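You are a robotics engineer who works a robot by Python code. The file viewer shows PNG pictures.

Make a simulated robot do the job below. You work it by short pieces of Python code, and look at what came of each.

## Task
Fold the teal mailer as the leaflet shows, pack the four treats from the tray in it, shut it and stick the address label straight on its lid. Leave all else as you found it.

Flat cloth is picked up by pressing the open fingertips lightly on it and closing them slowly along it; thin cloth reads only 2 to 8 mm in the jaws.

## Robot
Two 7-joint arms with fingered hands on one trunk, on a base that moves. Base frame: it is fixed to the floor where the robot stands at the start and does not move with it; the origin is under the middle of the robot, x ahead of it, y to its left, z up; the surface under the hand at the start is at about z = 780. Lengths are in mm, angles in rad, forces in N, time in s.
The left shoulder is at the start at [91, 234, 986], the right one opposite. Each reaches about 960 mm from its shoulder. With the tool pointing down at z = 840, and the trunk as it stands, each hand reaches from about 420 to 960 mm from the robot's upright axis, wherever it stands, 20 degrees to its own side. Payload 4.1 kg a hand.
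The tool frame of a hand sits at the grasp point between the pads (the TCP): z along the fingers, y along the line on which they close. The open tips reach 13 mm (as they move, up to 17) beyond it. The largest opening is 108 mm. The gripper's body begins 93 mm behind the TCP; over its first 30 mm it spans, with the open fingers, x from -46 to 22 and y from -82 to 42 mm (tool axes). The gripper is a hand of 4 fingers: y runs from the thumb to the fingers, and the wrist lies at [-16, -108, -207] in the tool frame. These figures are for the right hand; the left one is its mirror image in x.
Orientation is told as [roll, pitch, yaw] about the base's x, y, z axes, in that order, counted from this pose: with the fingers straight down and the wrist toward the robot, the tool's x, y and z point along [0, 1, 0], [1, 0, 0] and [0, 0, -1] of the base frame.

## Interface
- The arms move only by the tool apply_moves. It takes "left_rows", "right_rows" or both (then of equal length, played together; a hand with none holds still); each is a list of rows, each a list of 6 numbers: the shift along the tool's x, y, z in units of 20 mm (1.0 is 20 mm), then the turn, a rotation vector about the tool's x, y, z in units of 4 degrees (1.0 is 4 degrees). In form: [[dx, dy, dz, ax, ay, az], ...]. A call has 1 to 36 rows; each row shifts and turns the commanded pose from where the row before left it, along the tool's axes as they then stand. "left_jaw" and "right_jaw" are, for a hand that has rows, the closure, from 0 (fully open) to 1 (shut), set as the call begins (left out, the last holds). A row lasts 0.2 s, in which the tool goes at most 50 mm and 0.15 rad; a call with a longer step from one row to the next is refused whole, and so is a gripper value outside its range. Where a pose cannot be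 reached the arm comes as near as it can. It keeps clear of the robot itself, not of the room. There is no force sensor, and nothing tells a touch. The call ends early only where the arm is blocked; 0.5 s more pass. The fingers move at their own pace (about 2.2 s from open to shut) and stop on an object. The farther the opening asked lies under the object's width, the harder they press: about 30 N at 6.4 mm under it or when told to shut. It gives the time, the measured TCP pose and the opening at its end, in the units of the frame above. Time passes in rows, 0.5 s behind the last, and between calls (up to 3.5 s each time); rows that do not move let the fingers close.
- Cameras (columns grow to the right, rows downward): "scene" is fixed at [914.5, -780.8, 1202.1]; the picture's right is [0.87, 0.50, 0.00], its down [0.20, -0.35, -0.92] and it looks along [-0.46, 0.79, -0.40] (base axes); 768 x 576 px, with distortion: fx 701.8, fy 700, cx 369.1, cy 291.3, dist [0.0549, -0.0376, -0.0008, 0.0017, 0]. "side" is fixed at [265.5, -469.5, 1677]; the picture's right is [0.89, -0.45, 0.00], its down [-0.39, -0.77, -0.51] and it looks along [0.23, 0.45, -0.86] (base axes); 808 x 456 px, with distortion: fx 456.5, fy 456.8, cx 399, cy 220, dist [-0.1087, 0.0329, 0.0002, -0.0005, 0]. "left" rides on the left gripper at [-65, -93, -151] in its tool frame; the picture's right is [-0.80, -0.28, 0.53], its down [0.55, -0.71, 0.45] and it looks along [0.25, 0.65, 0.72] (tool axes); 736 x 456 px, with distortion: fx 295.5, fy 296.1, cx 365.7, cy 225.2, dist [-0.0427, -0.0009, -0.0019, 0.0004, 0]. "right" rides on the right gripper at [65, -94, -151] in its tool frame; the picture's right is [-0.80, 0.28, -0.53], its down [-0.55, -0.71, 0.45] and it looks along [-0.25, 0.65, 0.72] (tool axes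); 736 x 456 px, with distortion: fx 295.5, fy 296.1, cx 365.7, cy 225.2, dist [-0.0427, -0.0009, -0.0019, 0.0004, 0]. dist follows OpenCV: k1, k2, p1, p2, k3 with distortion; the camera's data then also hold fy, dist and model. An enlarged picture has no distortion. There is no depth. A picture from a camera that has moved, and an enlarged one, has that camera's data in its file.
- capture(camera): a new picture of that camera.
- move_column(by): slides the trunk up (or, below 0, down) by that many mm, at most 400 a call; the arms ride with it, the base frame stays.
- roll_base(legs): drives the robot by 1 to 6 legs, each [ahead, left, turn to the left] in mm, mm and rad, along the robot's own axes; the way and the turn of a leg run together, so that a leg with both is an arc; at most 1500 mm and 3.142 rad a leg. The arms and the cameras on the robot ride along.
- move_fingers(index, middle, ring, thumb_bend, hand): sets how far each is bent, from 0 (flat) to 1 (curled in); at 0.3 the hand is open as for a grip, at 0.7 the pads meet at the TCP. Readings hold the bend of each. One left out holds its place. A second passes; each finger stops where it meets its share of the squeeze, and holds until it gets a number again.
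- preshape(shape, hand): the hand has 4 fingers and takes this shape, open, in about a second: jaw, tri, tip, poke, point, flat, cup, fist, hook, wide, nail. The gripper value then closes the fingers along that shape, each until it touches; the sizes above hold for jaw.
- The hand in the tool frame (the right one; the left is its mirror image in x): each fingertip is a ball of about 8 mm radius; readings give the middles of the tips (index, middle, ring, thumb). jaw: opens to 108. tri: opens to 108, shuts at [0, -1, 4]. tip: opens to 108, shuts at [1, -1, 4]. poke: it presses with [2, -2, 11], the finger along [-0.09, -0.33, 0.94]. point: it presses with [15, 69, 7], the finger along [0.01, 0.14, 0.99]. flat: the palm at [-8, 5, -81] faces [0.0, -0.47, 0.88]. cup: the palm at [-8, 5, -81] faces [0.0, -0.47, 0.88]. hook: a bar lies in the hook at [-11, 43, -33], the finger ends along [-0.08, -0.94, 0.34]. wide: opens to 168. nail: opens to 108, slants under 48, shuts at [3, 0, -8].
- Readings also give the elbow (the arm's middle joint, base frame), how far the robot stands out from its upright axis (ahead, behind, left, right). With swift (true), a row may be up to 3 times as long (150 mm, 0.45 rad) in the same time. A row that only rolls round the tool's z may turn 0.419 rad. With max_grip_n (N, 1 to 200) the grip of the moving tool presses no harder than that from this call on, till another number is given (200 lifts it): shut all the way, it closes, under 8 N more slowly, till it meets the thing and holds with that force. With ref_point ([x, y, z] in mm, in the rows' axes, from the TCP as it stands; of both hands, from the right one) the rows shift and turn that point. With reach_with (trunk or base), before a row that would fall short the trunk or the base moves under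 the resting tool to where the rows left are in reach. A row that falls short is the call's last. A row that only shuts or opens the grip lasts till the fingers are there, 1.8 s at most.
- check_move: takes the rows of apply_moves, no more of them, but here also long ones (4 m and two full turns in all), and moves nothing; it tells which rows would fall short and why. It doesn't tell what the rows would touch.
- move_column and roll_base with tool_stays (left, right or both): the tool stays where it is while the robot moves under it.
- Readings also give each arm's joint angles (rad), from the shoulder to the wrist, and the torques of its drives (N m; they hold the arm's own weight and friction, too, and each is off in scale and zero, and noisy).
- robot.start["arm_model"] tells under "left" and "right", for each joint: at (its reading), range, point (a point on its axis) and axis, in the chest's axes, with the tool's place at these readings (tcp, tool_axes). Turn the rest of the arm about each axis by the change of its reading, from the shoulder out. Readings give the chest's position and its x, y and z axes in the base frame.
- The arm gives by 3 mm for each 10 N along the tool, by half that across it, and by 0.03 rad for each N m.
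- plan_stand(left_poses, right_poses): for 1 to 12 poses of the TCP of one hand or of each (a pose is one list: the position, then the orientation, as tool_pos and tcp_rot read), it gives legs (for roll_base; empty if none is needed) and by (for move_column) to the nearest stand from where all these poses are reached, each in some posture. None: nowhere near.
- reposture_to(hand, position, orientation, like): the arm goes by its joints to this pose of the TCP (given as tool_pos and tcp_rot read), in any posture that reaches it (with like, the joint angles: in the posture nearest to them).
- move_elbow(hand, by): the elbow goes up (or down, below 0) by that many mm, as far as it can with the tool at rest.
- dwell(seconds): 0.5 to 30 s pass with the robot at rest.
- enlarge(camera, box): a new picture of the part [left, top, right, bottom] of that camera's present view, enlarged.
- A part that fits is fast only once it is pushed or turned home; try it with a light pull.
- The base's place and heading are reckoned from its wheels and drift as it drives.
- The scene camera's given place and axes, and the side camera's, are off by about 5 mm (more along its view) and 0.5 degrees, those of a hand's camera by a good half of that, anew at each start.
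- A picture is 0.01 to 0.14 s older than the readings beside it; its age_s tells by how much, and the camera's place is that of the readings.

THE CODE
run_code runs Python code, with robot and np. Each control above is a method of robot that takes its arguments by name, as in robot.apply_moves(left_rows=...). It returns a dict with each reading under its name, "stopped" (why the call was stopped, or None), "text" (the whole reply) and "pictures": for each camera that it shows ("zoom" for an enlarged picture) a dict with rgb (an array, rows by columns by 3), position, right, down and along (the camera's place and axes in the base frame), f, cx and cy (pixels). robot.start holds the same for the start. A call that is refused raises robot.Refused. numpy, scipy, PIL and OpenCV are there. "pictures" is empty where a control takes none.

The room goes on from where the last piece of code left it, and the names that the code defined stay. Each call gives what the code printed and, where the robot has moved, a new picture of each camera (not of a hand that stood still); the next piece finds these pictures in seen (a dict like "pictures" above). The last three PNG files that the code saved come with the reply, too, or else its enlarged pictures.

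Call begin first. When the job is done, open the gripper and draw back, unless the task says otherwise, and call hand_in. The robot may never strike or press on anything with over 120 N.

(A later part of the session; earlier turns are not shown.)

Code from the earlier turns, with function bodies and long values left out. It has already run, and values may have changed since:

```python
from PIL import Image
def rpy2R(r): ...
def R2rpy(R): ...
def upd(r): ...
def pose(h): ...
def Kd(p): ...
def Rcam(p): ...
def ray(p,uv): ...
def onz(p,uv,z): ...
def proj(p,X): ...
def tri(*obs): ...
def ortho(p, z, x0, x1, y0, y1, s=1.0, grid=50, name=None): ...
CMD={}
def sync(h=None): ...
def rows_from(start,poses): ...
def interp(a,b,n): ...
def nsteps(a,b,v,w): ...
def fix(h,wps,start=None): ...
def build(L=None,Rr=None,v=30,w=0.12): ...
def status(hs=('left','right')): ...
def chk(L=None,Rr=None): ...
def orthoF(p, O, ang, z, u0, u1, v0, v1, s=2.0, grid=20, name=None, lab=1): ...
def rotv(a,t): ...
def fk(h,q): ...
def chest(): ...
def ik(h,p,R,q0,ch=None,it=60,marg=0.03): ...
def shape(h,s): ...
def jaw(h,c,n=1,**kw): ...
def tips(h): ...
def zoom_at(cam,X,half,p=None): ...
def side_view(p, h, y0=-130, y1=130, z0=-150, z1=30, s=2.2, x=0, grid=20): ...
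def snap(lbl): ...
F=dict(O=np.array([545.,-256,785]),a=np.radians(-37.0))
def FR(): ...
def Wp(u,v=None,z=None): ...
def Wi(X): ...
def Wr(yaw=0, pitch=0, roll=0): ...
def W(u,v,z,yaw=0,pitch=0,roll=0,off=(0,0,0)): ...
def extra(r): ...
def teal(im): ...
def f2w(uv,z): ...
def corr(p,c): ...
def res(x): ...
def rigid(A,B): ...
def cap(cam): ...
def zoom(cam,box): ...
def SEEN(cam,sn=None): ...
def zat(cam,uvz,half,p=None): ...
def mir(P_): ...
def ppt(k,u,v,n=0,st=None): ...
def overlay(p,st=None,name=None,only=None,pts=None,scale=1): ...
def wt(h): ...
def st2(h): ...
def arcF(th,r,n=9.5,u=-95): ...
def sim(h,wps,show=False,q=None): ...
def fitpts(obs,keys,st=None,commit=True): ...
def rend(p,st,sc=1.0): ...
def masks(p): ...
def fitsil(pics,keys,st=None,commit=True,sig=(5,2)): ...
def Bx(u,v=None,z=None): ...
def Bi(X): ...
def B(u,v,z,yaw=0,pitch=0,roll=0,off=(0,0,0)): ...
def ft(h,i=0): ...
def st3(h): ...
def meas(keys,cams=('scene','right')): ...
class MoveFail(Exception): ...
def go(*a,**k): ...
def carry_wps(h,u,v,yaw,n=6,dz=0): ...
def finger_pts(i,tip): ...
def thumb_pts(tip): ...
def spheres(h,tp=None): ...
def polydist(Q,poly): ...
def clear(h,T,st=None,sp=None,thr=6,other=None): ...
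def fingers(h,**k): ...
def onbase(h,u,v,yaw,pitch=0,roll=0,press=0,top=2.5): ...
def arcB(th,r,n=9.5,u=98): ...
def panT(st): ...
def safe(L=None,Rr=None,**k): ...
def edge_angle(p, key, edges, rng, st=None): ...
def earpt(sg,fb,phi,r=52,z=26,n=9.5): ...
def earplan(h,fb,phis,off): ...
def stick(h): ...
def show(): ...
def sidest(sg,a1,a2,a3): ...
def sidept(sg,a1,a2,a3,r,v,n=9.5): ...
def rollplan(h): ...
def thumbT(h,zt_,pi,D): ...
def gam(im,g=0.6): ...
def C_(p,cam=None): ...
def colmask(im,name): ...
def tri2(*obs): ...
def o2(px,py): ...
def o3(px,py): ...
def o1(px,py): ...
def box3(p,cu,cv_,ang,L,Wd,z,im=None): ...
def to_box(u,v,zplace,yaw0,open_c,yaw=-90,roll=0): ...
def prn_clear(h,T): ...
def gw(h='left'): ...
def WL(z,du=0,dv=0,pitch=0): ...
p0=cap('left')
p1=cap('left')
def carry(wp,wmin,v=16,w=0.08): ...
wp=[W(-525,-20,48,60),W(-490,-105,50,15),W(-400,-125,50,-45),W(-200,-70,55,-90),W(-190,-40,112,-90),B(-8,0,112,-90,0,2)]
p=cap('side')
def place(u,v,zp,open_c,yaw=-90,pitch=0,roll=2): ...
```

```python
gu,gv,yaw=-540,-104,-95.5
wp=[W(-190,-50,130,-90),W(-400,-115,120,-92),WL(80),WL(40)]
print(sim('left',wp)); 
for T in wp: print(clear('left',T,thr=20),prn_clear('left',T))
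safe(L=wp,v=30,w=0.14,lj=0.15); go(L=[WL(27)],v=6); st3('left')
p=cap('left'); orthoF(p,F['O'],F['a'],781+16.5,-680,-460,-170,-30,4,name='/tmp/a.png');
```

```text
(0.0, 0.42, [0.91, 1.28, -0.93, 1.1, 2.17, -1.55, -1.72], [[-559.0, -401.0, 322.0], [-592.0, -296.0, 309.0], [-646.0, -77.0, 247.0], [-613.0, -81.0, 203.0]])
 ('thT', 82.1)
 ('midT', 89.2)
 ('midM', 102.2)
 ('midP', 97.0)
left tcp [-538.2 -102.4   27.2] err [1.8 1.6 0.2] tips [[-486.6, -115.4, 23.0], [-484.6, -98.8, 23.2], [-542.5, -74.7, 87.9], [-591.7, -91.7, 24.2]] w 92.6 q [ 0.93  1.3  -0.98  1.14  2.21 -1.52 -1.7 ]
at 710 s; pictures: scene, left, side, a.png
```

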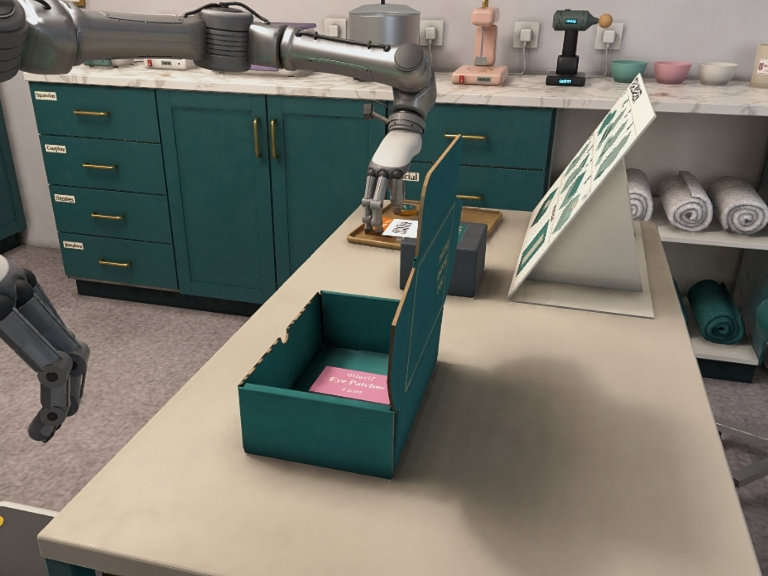

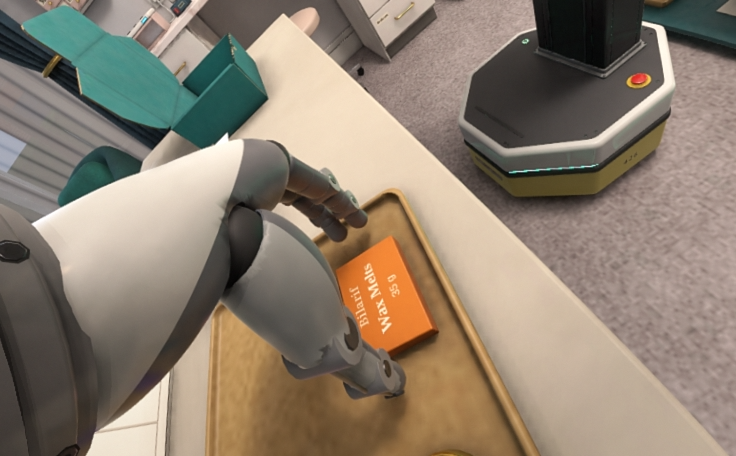

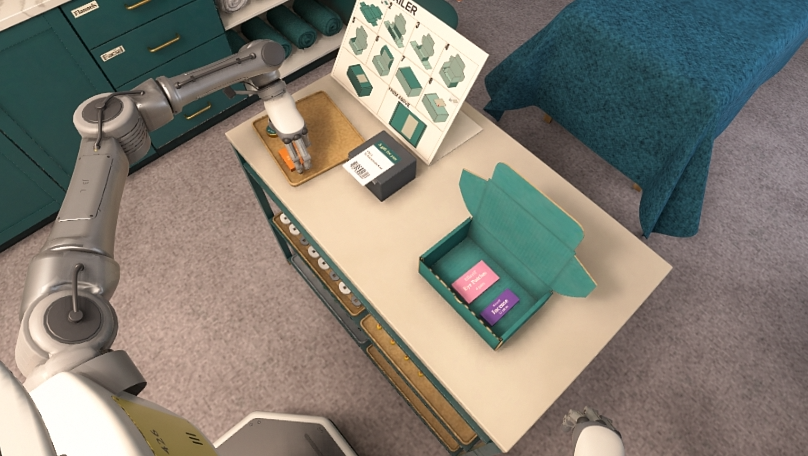

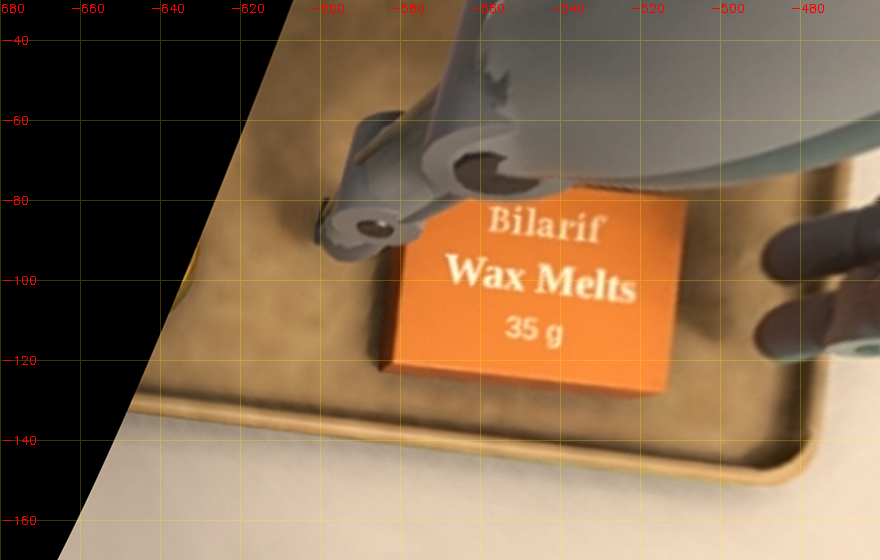

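```python
gu,gv=-544,-103
go(L=[WL(27)],v=4,lj=0.22); jaw('left',0.22,n=2); st3('left')
for z in (20,17,15.5,14.5):
    go(L=[WL(z)],v=3); print(z,np.round(Wi(pose('left')[0])-Wi(CMD['left'][0]),1),np.round(wt('left')[:,2],1))
jaw('left',1.0,n=8,max_grip_n=15); st3('left')
p0=cap('left'); Image.fromarray(p0['rgb']).save('/tmp/a.png')
go(L=[WL(38)],v=4); st3('left')
upd(robot.dwell(seconds=3)); st3('left')
```

```text
left tcp [-541.3 -101.9   26.3] err [ 2.7  1.1 -0.7] tips [[-492.7, -116.0, 22.3], [-490.4, -96.7, 21.4], [-546.3, -75.0, 86.2], [-590.7, -90.6, 23.6]] w 83.4 q [ 0.93  1.3  -0.98  1.13  2.2  -1.52 -1.71]
20 [3.3 0.7 0.8] [16.8 15.9 80.7 18.1]
17 [2.6 0.4 0.9] [13.9 13.  77.8 15.2]
15.5 [3.3 0.3 0. ] [11.5 10.6 75.4 12.8]
14.5 [3.1 0.5 2.3] [12.8 12.6 76.7 14.1]
left tcp [-540.8 -102.6   16.8] err [3.2 0.4 2.3] tips [[-500.8, -115.0, 13.2], [-499.3, -97.6, 13.5], [-543.4, -75.5, 87.5], [-580.7, -95.2, 14.4]] w 64.0 q [ 0.92  1.29 -0.98  1.11  2.2  -1.52 -1.73]
left tcp [-541.4 -101.8   39.3] err [2.6 1.2 1.3] tips [[-501.3, -114.3, 35.6], [-499.3, -95.2, 35.0], [-543.8, -74.7, 110.0], [-581.3, -94.4, 37.0]] w 64.0 q [ 0.94  1.31 -0.96  1.14  2.2  -1.54 -1.7 ]
left tcp [-541.3 -101.7   39.1] err [2.7 1.3 1.1] tips [[-502.0, -115.5, 35.0], [-499.4, -97.1, 35.8], [-543.8, -74.6, 109.8], [-581.2, -94.3, 36.8]] w 63.7 q [ 0.94  1.31 -0.96  1.14  2.2  -1.54 -1.7 ]
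at 722 s; pictures: scene, left, side, a.png
```

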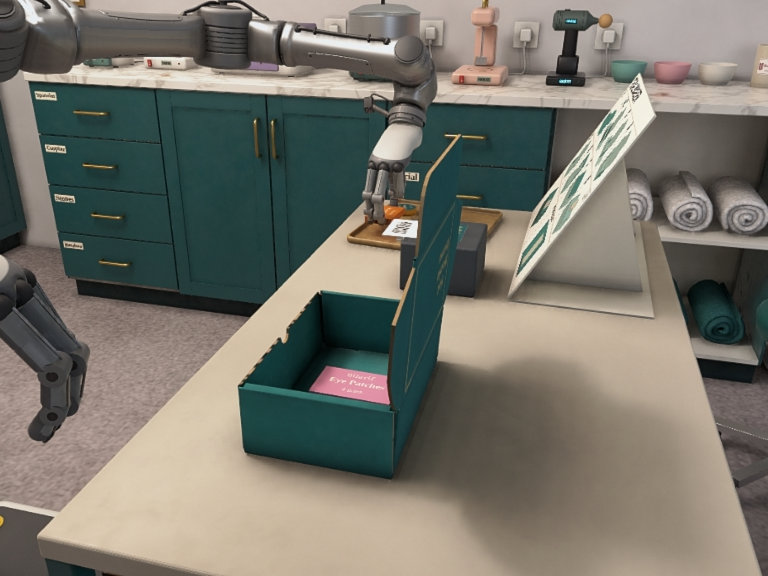

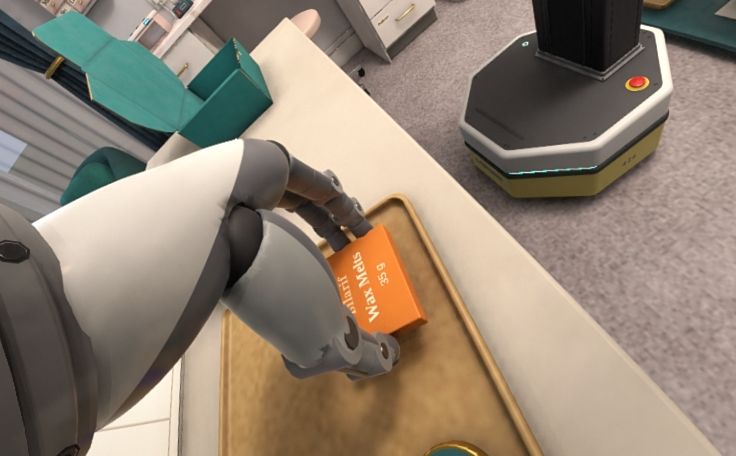

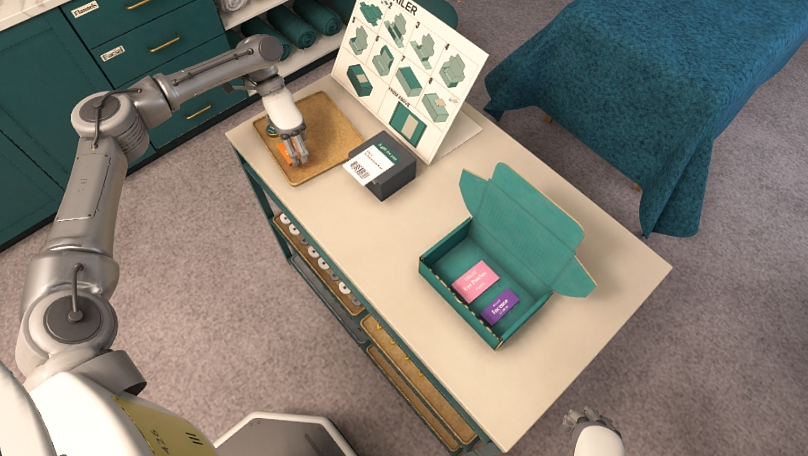

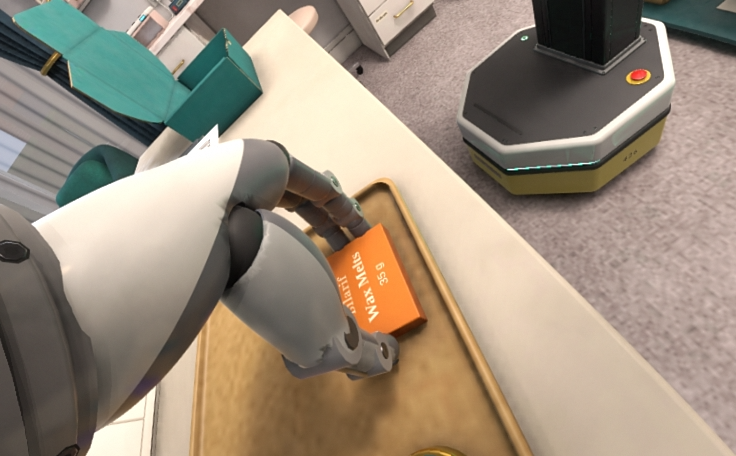

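```python
wp=[W(-400,-120,45,-92),W(-200,-70,55,-90),W(-190,-40,112,-90),B(-11,17,112,-90,0,4)]
for T in wp: print(clear('left',T,thr=20),prn_clear('left',T))
carry(wp,60)
place(-11,17,26,0.28,roll=4)
```

```text
('ringP', 64.7)
midM/L1:20 ('thM', 66.1)
 ('thT', 70.3)
 ('thT', 241.9)
63.0 [-10.2  40.4   4. ] [  3.8 -40.4   2.4]
63.0 [-10.2  40.4   4. ] [  3.8 -40.4   2.4]
63.0 [-9.5 40.6  4. ] [  3.8 -40.4   2.4]
63.4 [-9.9 40.8  4.1] [  3.8 -40.4   2.4]
100 
60 
36 
29 [3.3 2.1 0. ] [ 24.2  25.  101.4  27. ] 62.9
27 [2.6 1.9 0.4] [22.6 23.4 99.8 25.4] 62.9
25 [3.7 1.6 0.7] [20.9 21.8 98.1 23.6] 62.9
left tcp [-7.4 18.5 25.2] err [3.6 1.5 0.2] tips [[40.0, 9.6, 20.9], [38.7, 28.0, 21.2], [-14.2, 41.3, 86.6], [-54.5, 23.5, 23.1]] w 76.9 q [ 1.22  0.6  -1.16  1.41  1.67 -0.98 -0.69]
at 741 s; pictures: scene, left, side
```

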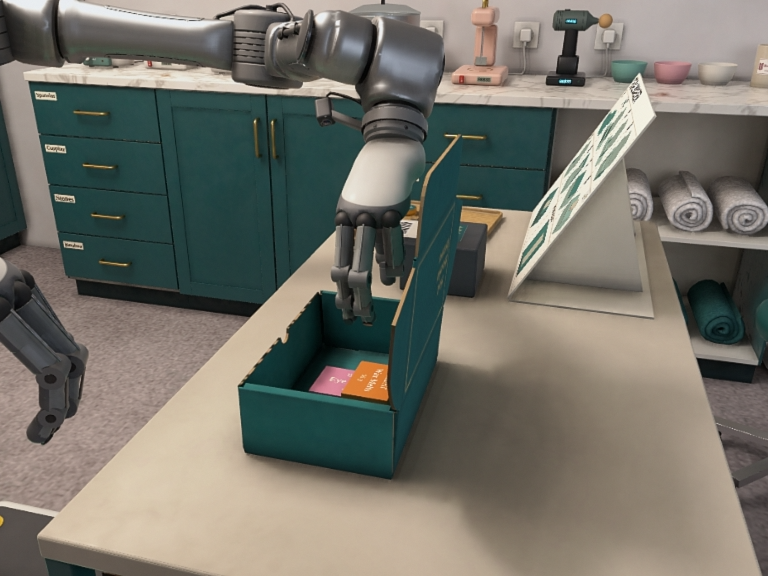

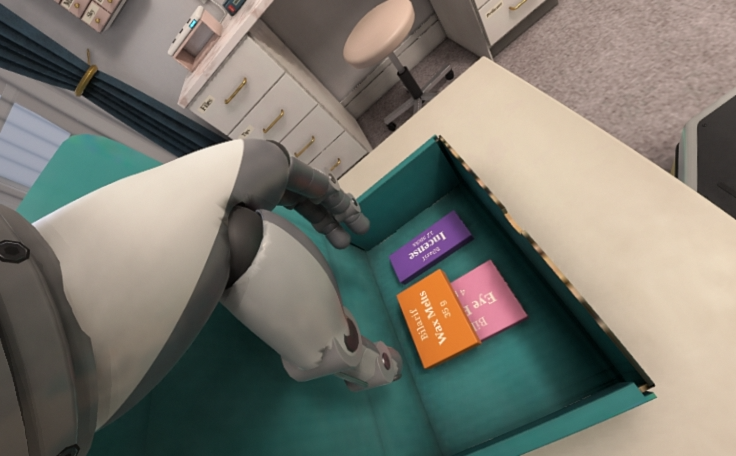

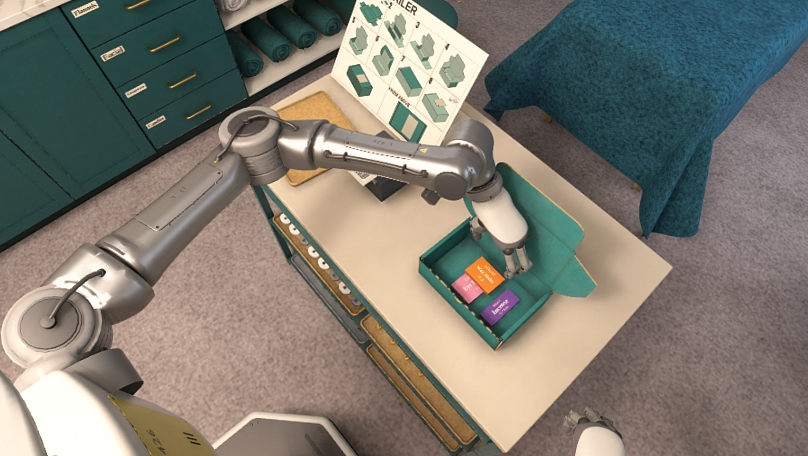

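```python
gu,gv=-649,-92
for yaw in (-75,-60,-45,45,60):
    wp=[W(-190,-50,130,-90),W(-420,-115,120,(-90+yaw)/2),WL(80),WL(16)]
    print(yaw,sim('left',wp),chk(L=wp)['text'].split('\n')[0])
yaw=60
wp=[W(-190,-50,130,-90),W(-420,-115,120,-15),WL(80),WL(50)]
safe(L=wp,v=30,w=0.14,lj=0.4); st3('left')
pA=cap('left'); orthoF(pA,F['O'],F['a'],781+18,-720,-580,-160,-20,5,name='/tmp/a.png');
pB=zat('scene',(-649,-92,15),60); Image.fromarray(pB['rgb']).save('/tmp/b.png')
```

```text
-75 (2.1, 0.27, [0.97, 1.02, -0.42, 0.36, 1.64, -1.73, -1.85], [[-509.0, -336.0, 287.0], [-589.0, -263.0, 268.0], [-756.0, -106.0, 223.0], [-724.0, -97.0, 179.0]]) every row is in reach
-60 (0.0, 0.59, [0.82, 1.26, -0.8, 0.8, 2.14, -1.37, -1.49], [[-565.0, -410.0, 300.0], [-629.0, -321.0, 286.0], [-751.0, -132.0, 223.0], [-722.0, -115.0, 179.0]]) every row is in reach
-45 (0.0, 0.68, [0.71, 1.38, -0.81, 1.04, 2.17, -1.1, -1.19], [[-586.0, -452.0, 313.0], [-639.0, -357.0, 295.0], [-737.0, -157.0, 223.0], [-714.0, -134.0, 179.0]]) every row is in reach
45 (0.0, 0.37, [0.61, 1.53, -1.07, 1.69, 0.78, -0.91, 1.52], [[-605.0, -501.0, 340.0], [-606.0, -403.0, 289.0], [-584.0, -180.0, 223.0], [-607.0, -157.0, 179.0]]) every row is in reach
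60 (0.0, 0.34, [0.65, 1.48, -1.06, 1.68, 0.78, -1.13, 1.73], [[-599.0, -484.0, 327.0], [-595.0, -385.0, 280.0], [-563.0, -160.0, 223.0], [-592.0, -144.0, 179.0]]) every row is in reach
left tcp [-646.3  -92.5   54.2] err [ 2.7 -0.5  4.2] tips [[-676.4, -64.7, 51.2], [-685.2, -80.7, 50.1], [-652.4, -120.3, 114.1], [-613.8, -115.8, 50.7]] w 64.2 q [ 0.69  1.54 -1.02  1.75  0.84 -1.19  1.7 ]
at 748 s; pictures: scene, left, side, a.png, b.png
```

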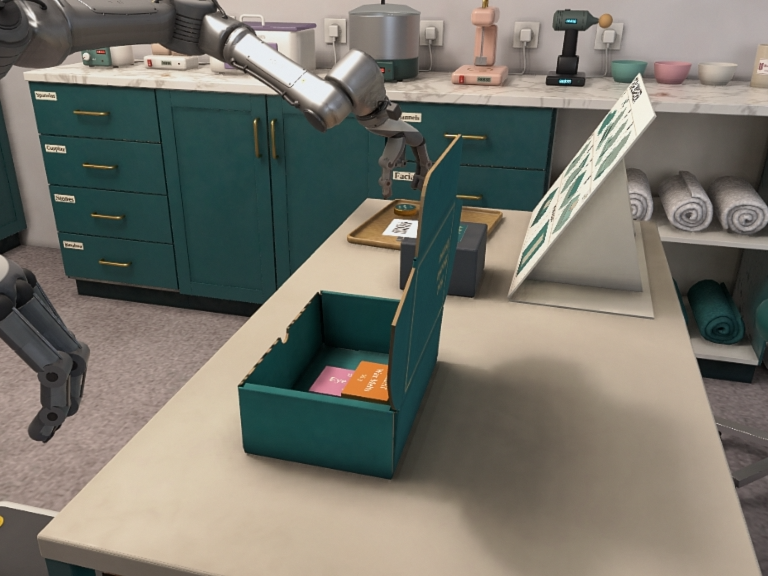

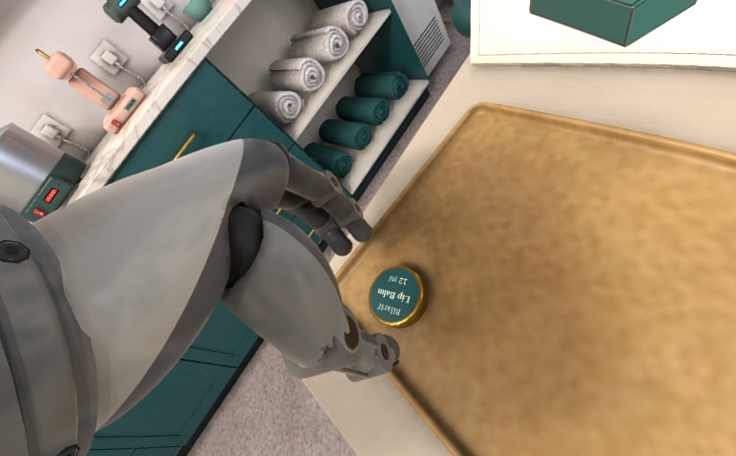

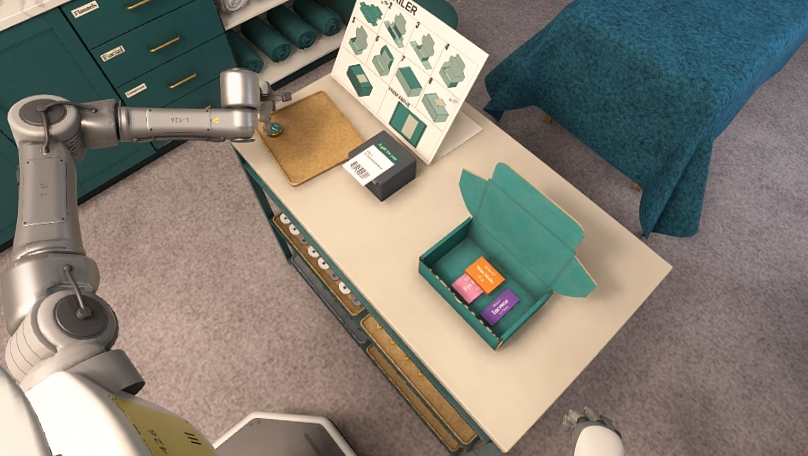

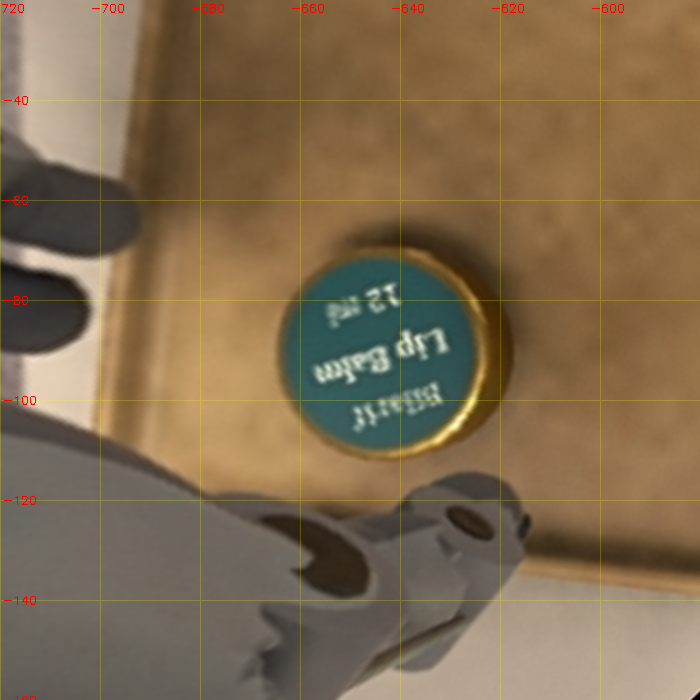

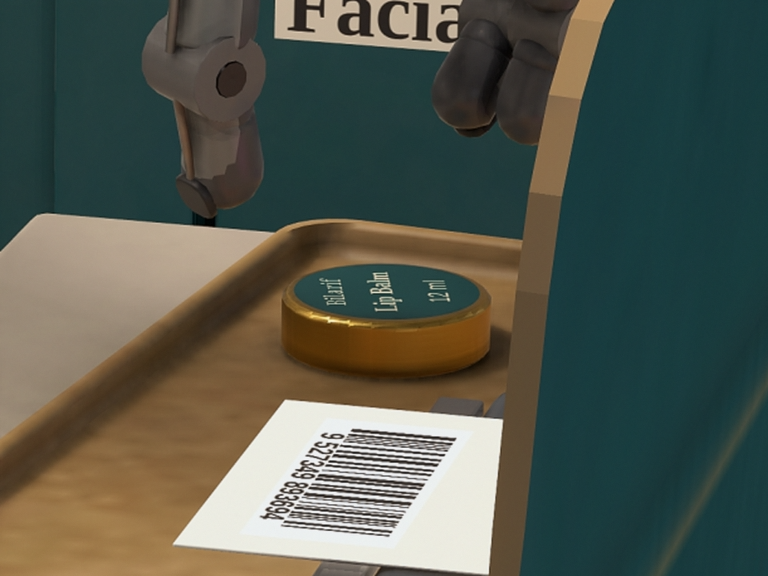

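```python
gu,gv,yaw=-648,-90.5,52
go(L=[WL(45)],v=8,lj=0.46); go(L=[WL(30)],v=6); st3('left')
pA=cap('left'); orthoF(pA,F['O'],F['a'],781+18,-720,-580,-160,-20,5,name='/tmp/a.png');
pB=zat('scene',(-649,-92,15),60); Image.fromarray(pB['rgb']).save('/tmp/b.png')
```

```text
left tcp [-646.1  -87.8   31.5] err [1.9 2.7 1.5] tips [[-670.1, -57.8, 27.3], [-680.7, -72.4, 28.1], [-656.2, -114.6, 91.3], [-619.5, -113.6, 28.5]] w 58.3 q [ 0.65  1.53 -1.05  1.72  0.8  -1.05  1.61]
at 750 s; pictures: scene, left, side, a.png, b.png
```

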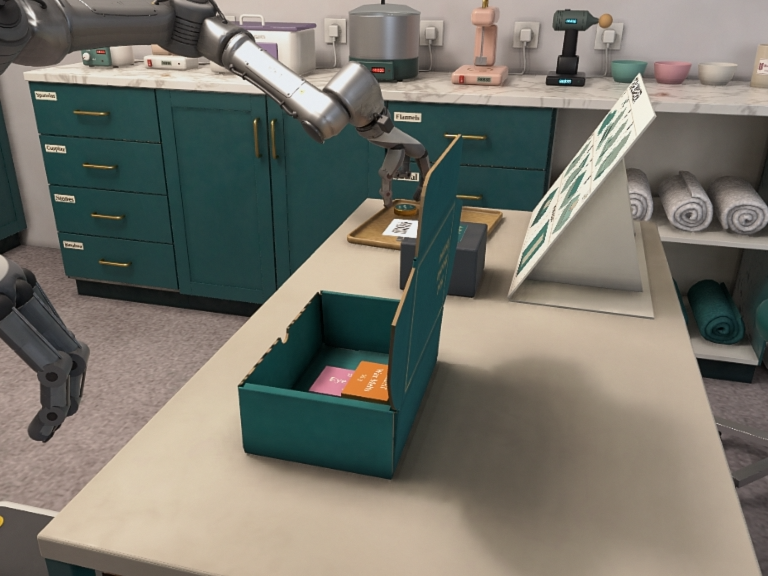

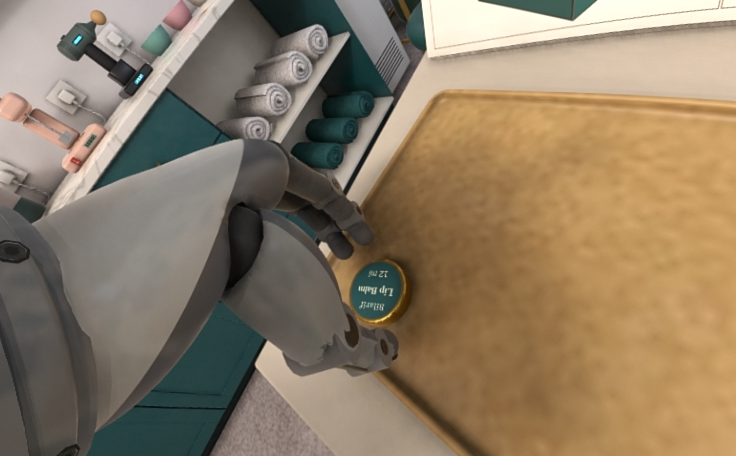

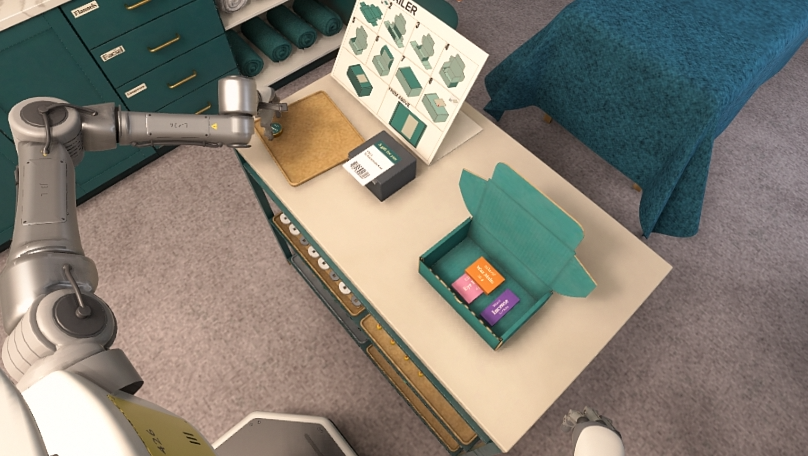

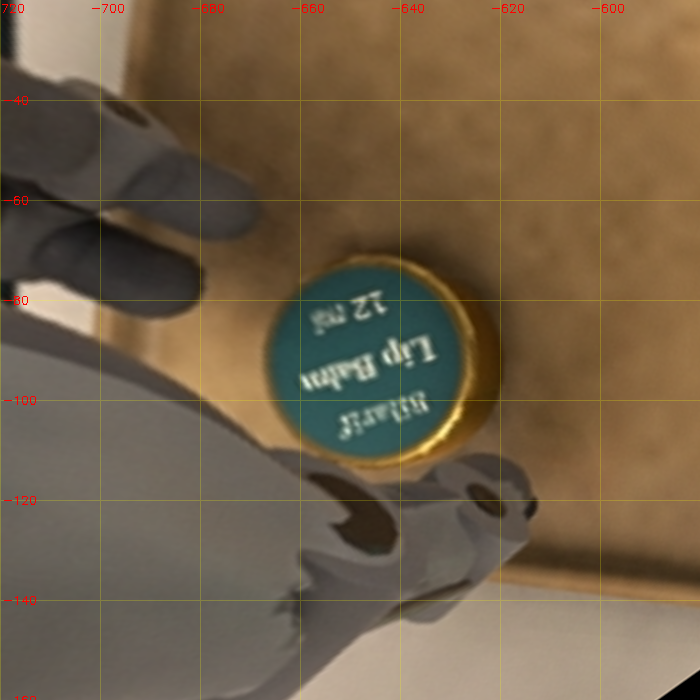

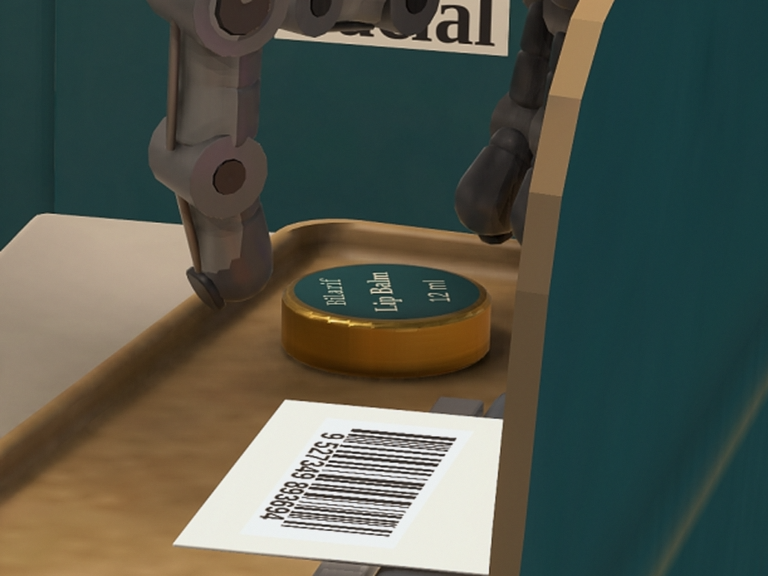

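```python
gu,gv=-648.5,-92.5
for z in (22,18,16,15):
    go(L=[WL(z)],v=3); print(z,np.round(Wi(pose('left')[0])-Wi(CMD['left'][0]),1),np.round(wt('left')[:,2],1))
jaw('left',1.0,n=8,max_grip_n=12); st3('left')
p0=cap('left'); Image.fromarray(p0['rgb']).save('/tmp/a.png')
go(L=[WL(38)],v=4); st3('left')
upd(robot.dwell(seconds=3)); st3('left')
pB=zat('scene',(-649,-92,30),60); Image.fromarray(pB['rgb']).save('/tmp/b.png')
```

```text
22 [2.2 0.3 1.7] [19.6 20.4 83.5 20.6]
18 [ 2.5 -0.3  1.1] [15.  15.8 78.9 16. ]
16 [1.9 0.1 1.1] [13.  13.8 76.9 14. ]
15 [1.9 1.7 0.8] [11.7 12.5 75.6 12.7]
left tcp [-646.5  -90.9   15.8] err [2.  1.6 0.8] tips [[-660.3, -67.9, 11.5], [-671.3, -83.0, 11.7], [-658.6, -115.1, 85.4], [-626.6, -109.3, 12.7]] w 36.0 q [ 0.63  1.52 -1.05  1.71  0.77 -1.03  1.63]
left tcp [-646.2  -92.7   40. ] err [ 2.3 -0.2  2. ] tips [[-660.9, -70.0, 35.8], [-671.9, -85.7, 36.0], [-659.0, -116.5, 110.2], [-626.3, -111.1, 36.8]] w 35.7 q [ 0.64  1.55 -1.04  1.74  0.8  -1.06  1.61]
left tcp [-646.2  -92.6   39.8] err [ 2.3 -0.1  1.8] tips [[-660.5, -69.3, 35.8], [-670.9, -84.3, 35.1], [-658.9, -116.3, 110.0], [-626.3, -111.0, 36.6]] w 35.0 q [ 0.65  1.55 -1.04  1.74  0.8  -1.06  1.61]
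at 760 s; pictures: scene, left, side, a.png, b.png
```

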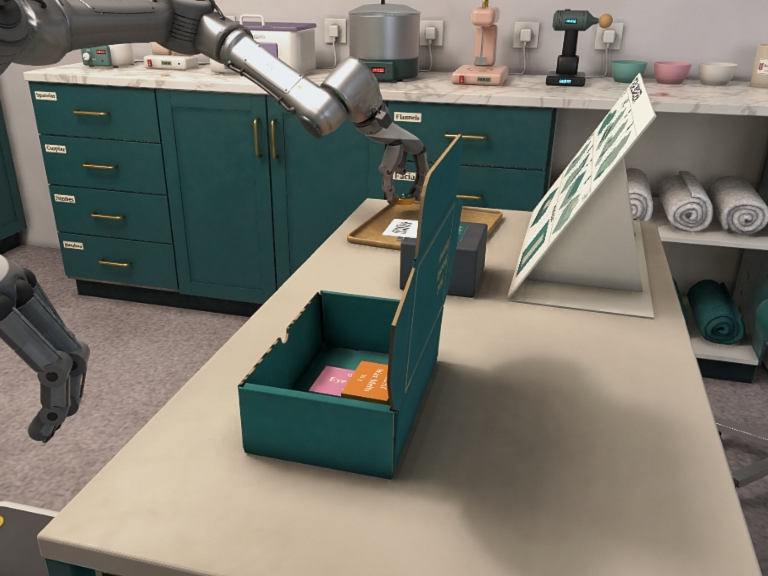

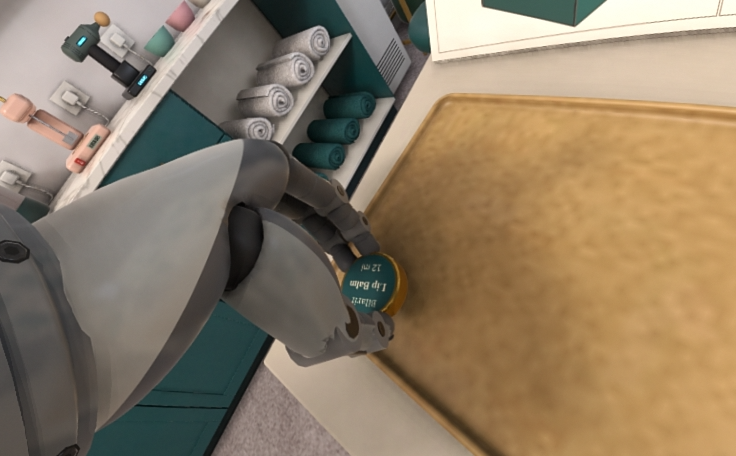

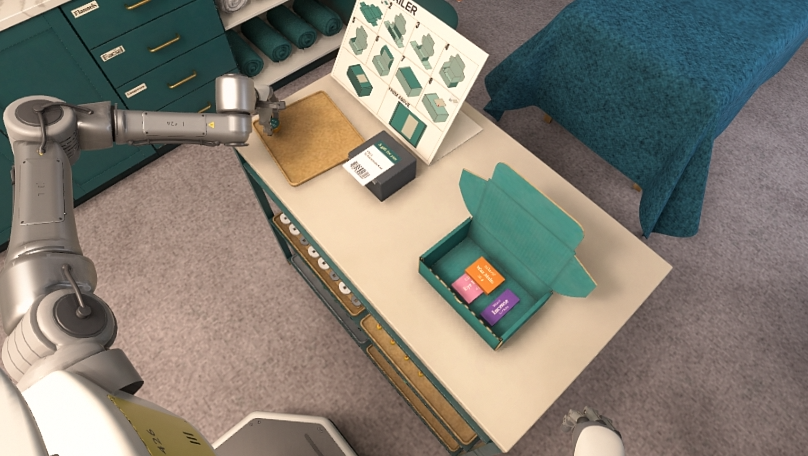

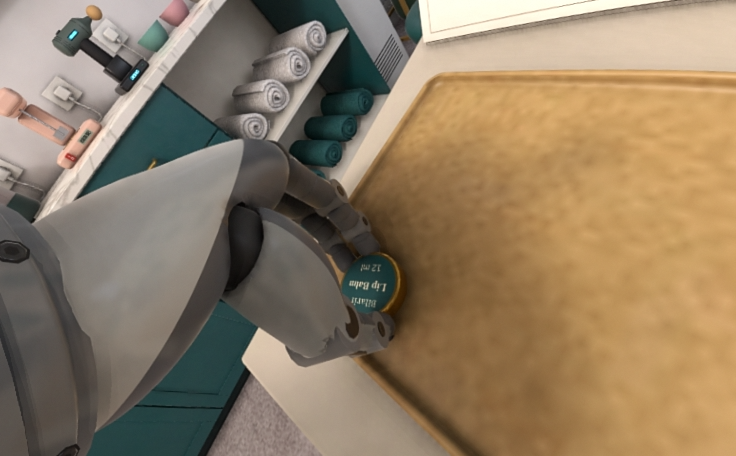

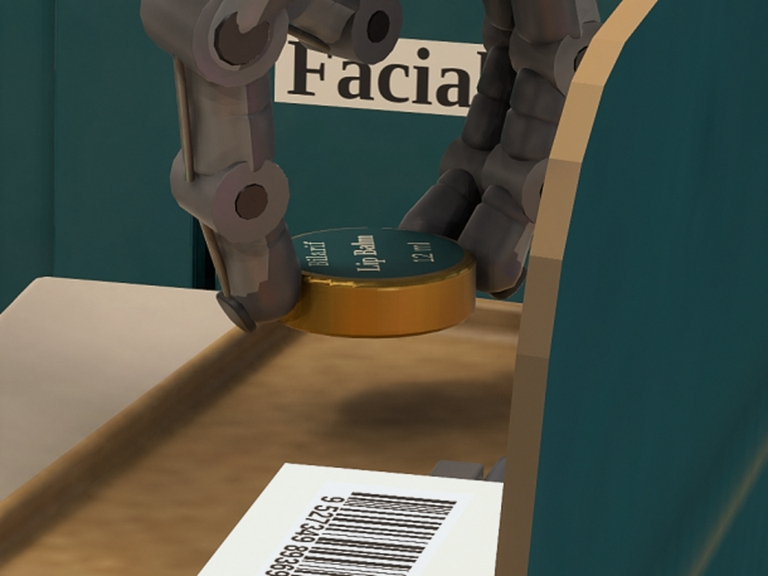

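```python
p=cap('side'); orthoF(p,F['O'],F['a'],781+25,-130,130,-90,90,3,name='/tmp/a.png'); orthoF(p,F['O'],F['a'],781+14.5,-130,130,-90,90,3,name='/tmp/b.png')
wp=[W(-560,-90,42,20),W(-470,-110,42,-25),W(-390,-120,42,-70),W(-200,-70,50,-90),W(-190,-40,108,-90),B(-11,-28,108,-90,0,0)]
for T in wp: print(clear('left',T,thr=20),prn_clear('left',T))
carry(wp,30)
```

```text
('idxT', 146.1)
 ('midP', 51.9)
 ('ringP', 57.9)
 ('thP', 72.3)
 ('thT', 81.0)
 ('wrist', 250.3)
35.0 [-9.6 25.6  4.1] [  2.3 -27.    3. ]
35.4 [-9.6 25.6  4.1] [  2.3 -27.    3. ]
35.4 [-9.6 25.6  4.1] [  2.3 -27.    3. ]
34.2 [-8.8 24.6  3.7] [  2.3 -27.    3. ]
34.2 [-8.8 24.6  3.7] [  2.3 -27.    3. ]
34.2 [-8.8 24.6  3.7] [  2.3 -27.    3. ]
at 776 s; pictures: scene, left, side, a.png, b.png
```

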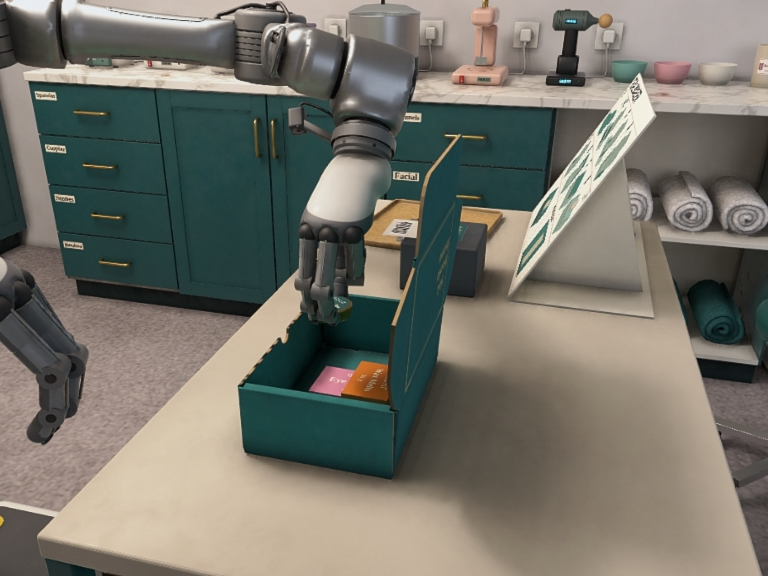

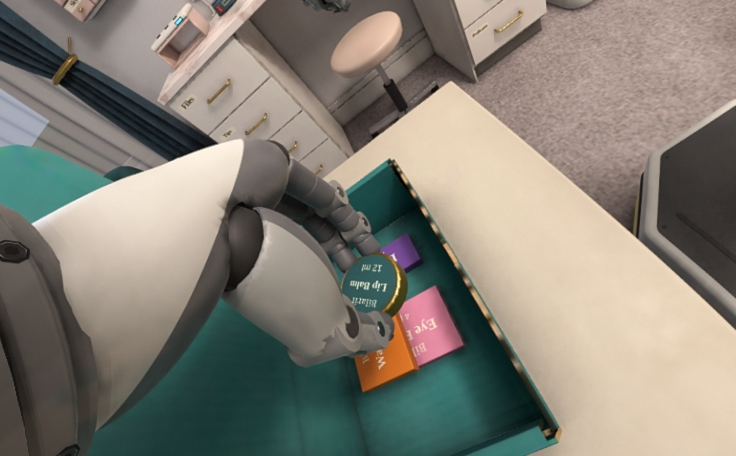

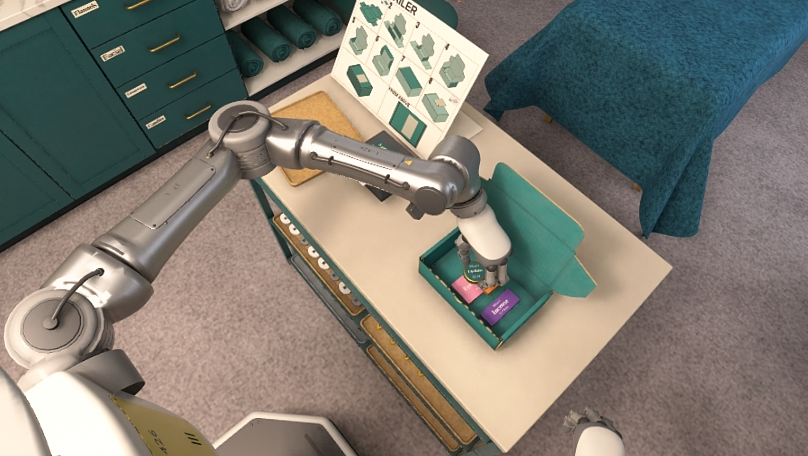

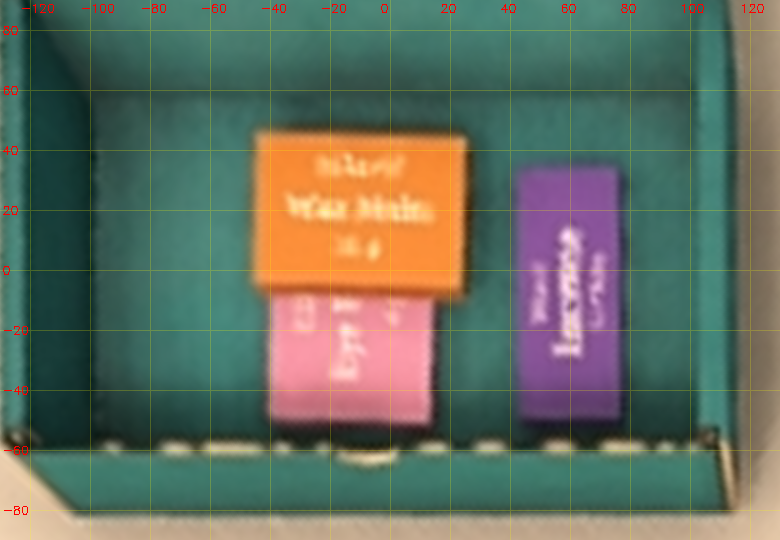

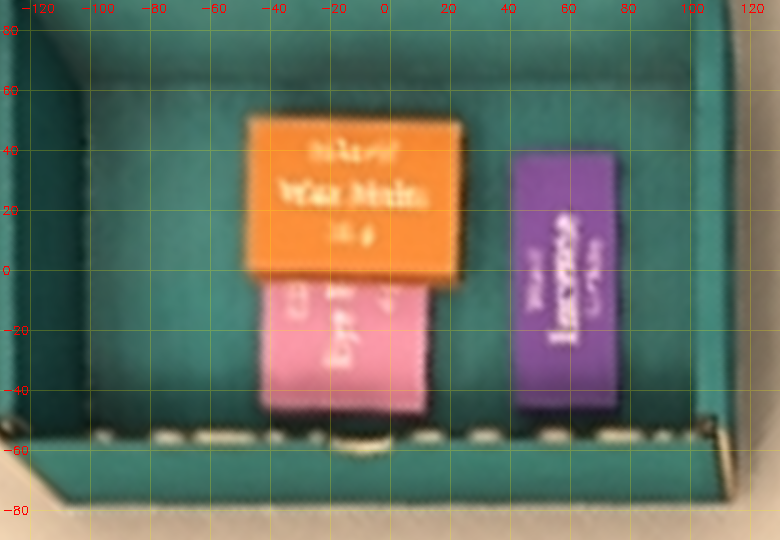

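```python
place(-17,-29.5,26.5,0.5,roll=0)
safe(L=[B(-150,-80,170,-70)],v=25)
p=cap('side'); orthoF(p,F['O'],F['a'],781+25,-130,130,-90,90,3,name='/tmp/a.png');
```

```text
100 
60 
36.5 
29.5 [1.  2.5 2.3] [ 28.1  26.5 102.1  28.8] 34.2
27.5 [2.  2.5 0.8] [24.6 23.  98.6 25.3] 34.2
25.5 [1.2 1.5 0. ] [21.8 20.2 95.7 22.5] 34.2
left tcp [-15.7 -28.   25.8] err [1.3 1.5 0.3] tips [[18.8, -37.8, 22.3], [18.8, -18.7, 21.1], [-24.5, -1.5, 86.2], [-50.7, -25.5, 23.0]] w 53.3 q [ 1.22  0.68 -1.2   1.58  1.7  -0.96 -0.57]
at 786 s; pictures: scene, left, side, a.png
```

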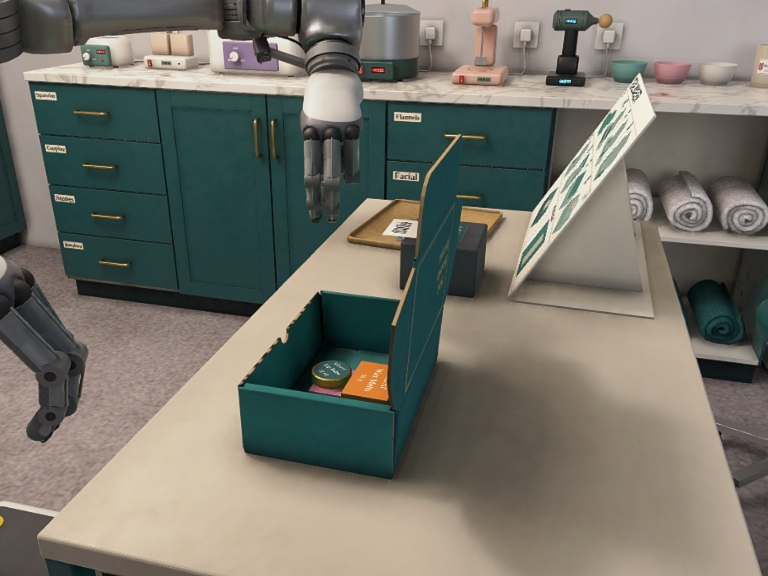

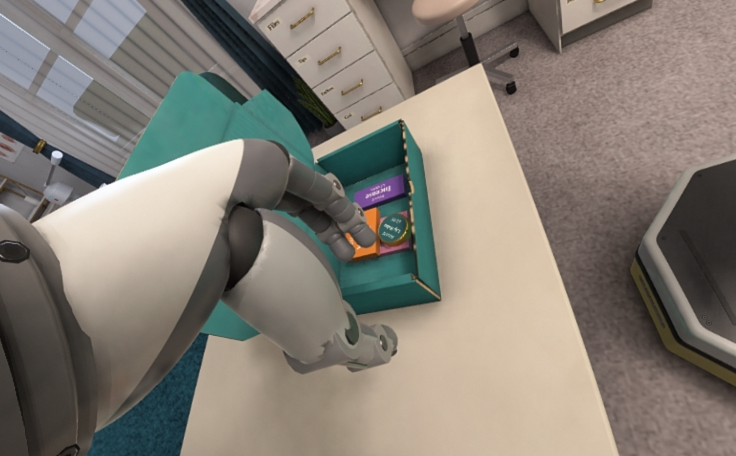

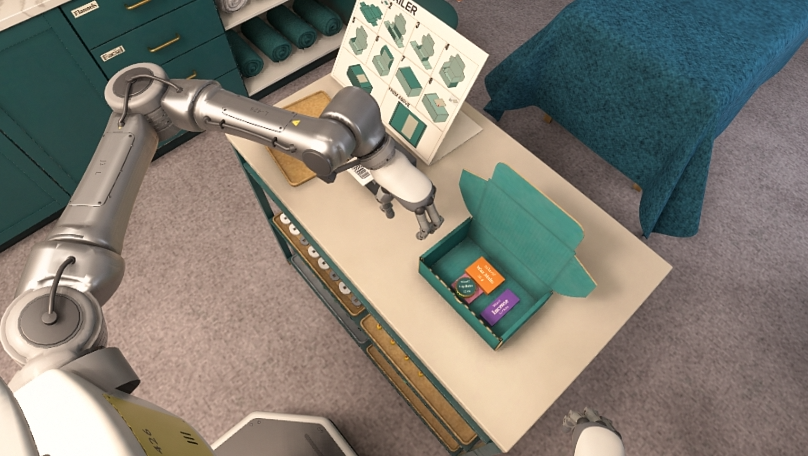

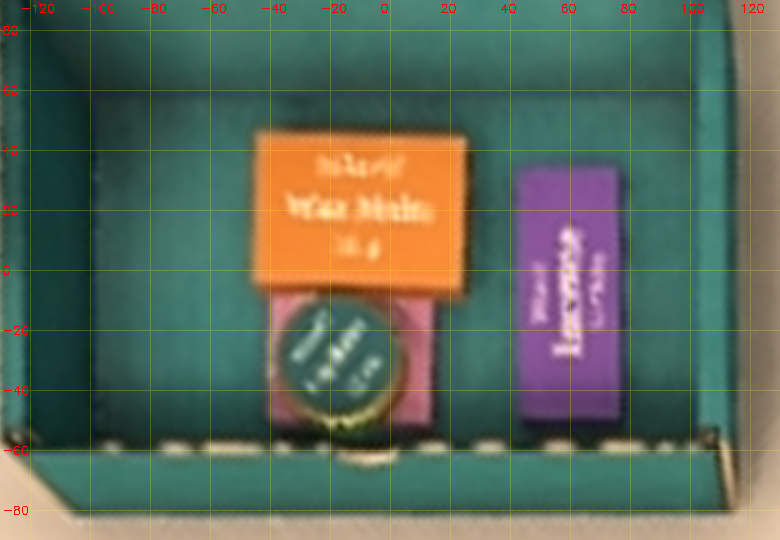

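```python
ps=[cap('scene'),cap('side')]
fitsil(ps,['u','v','yaw','lid','T'],commit=False)
overlay(ps[0],name='/tmp/a.png',scale=2); overlay(ps[1],name='/tmp/b.png',scale=2);
```

```text
{'u': -0.2, 'v': -0.1, 'yaw': -0.0, 'lid': 0.1, 'T': -0.2}
at 786 s; pictures: a.png, b.png
```

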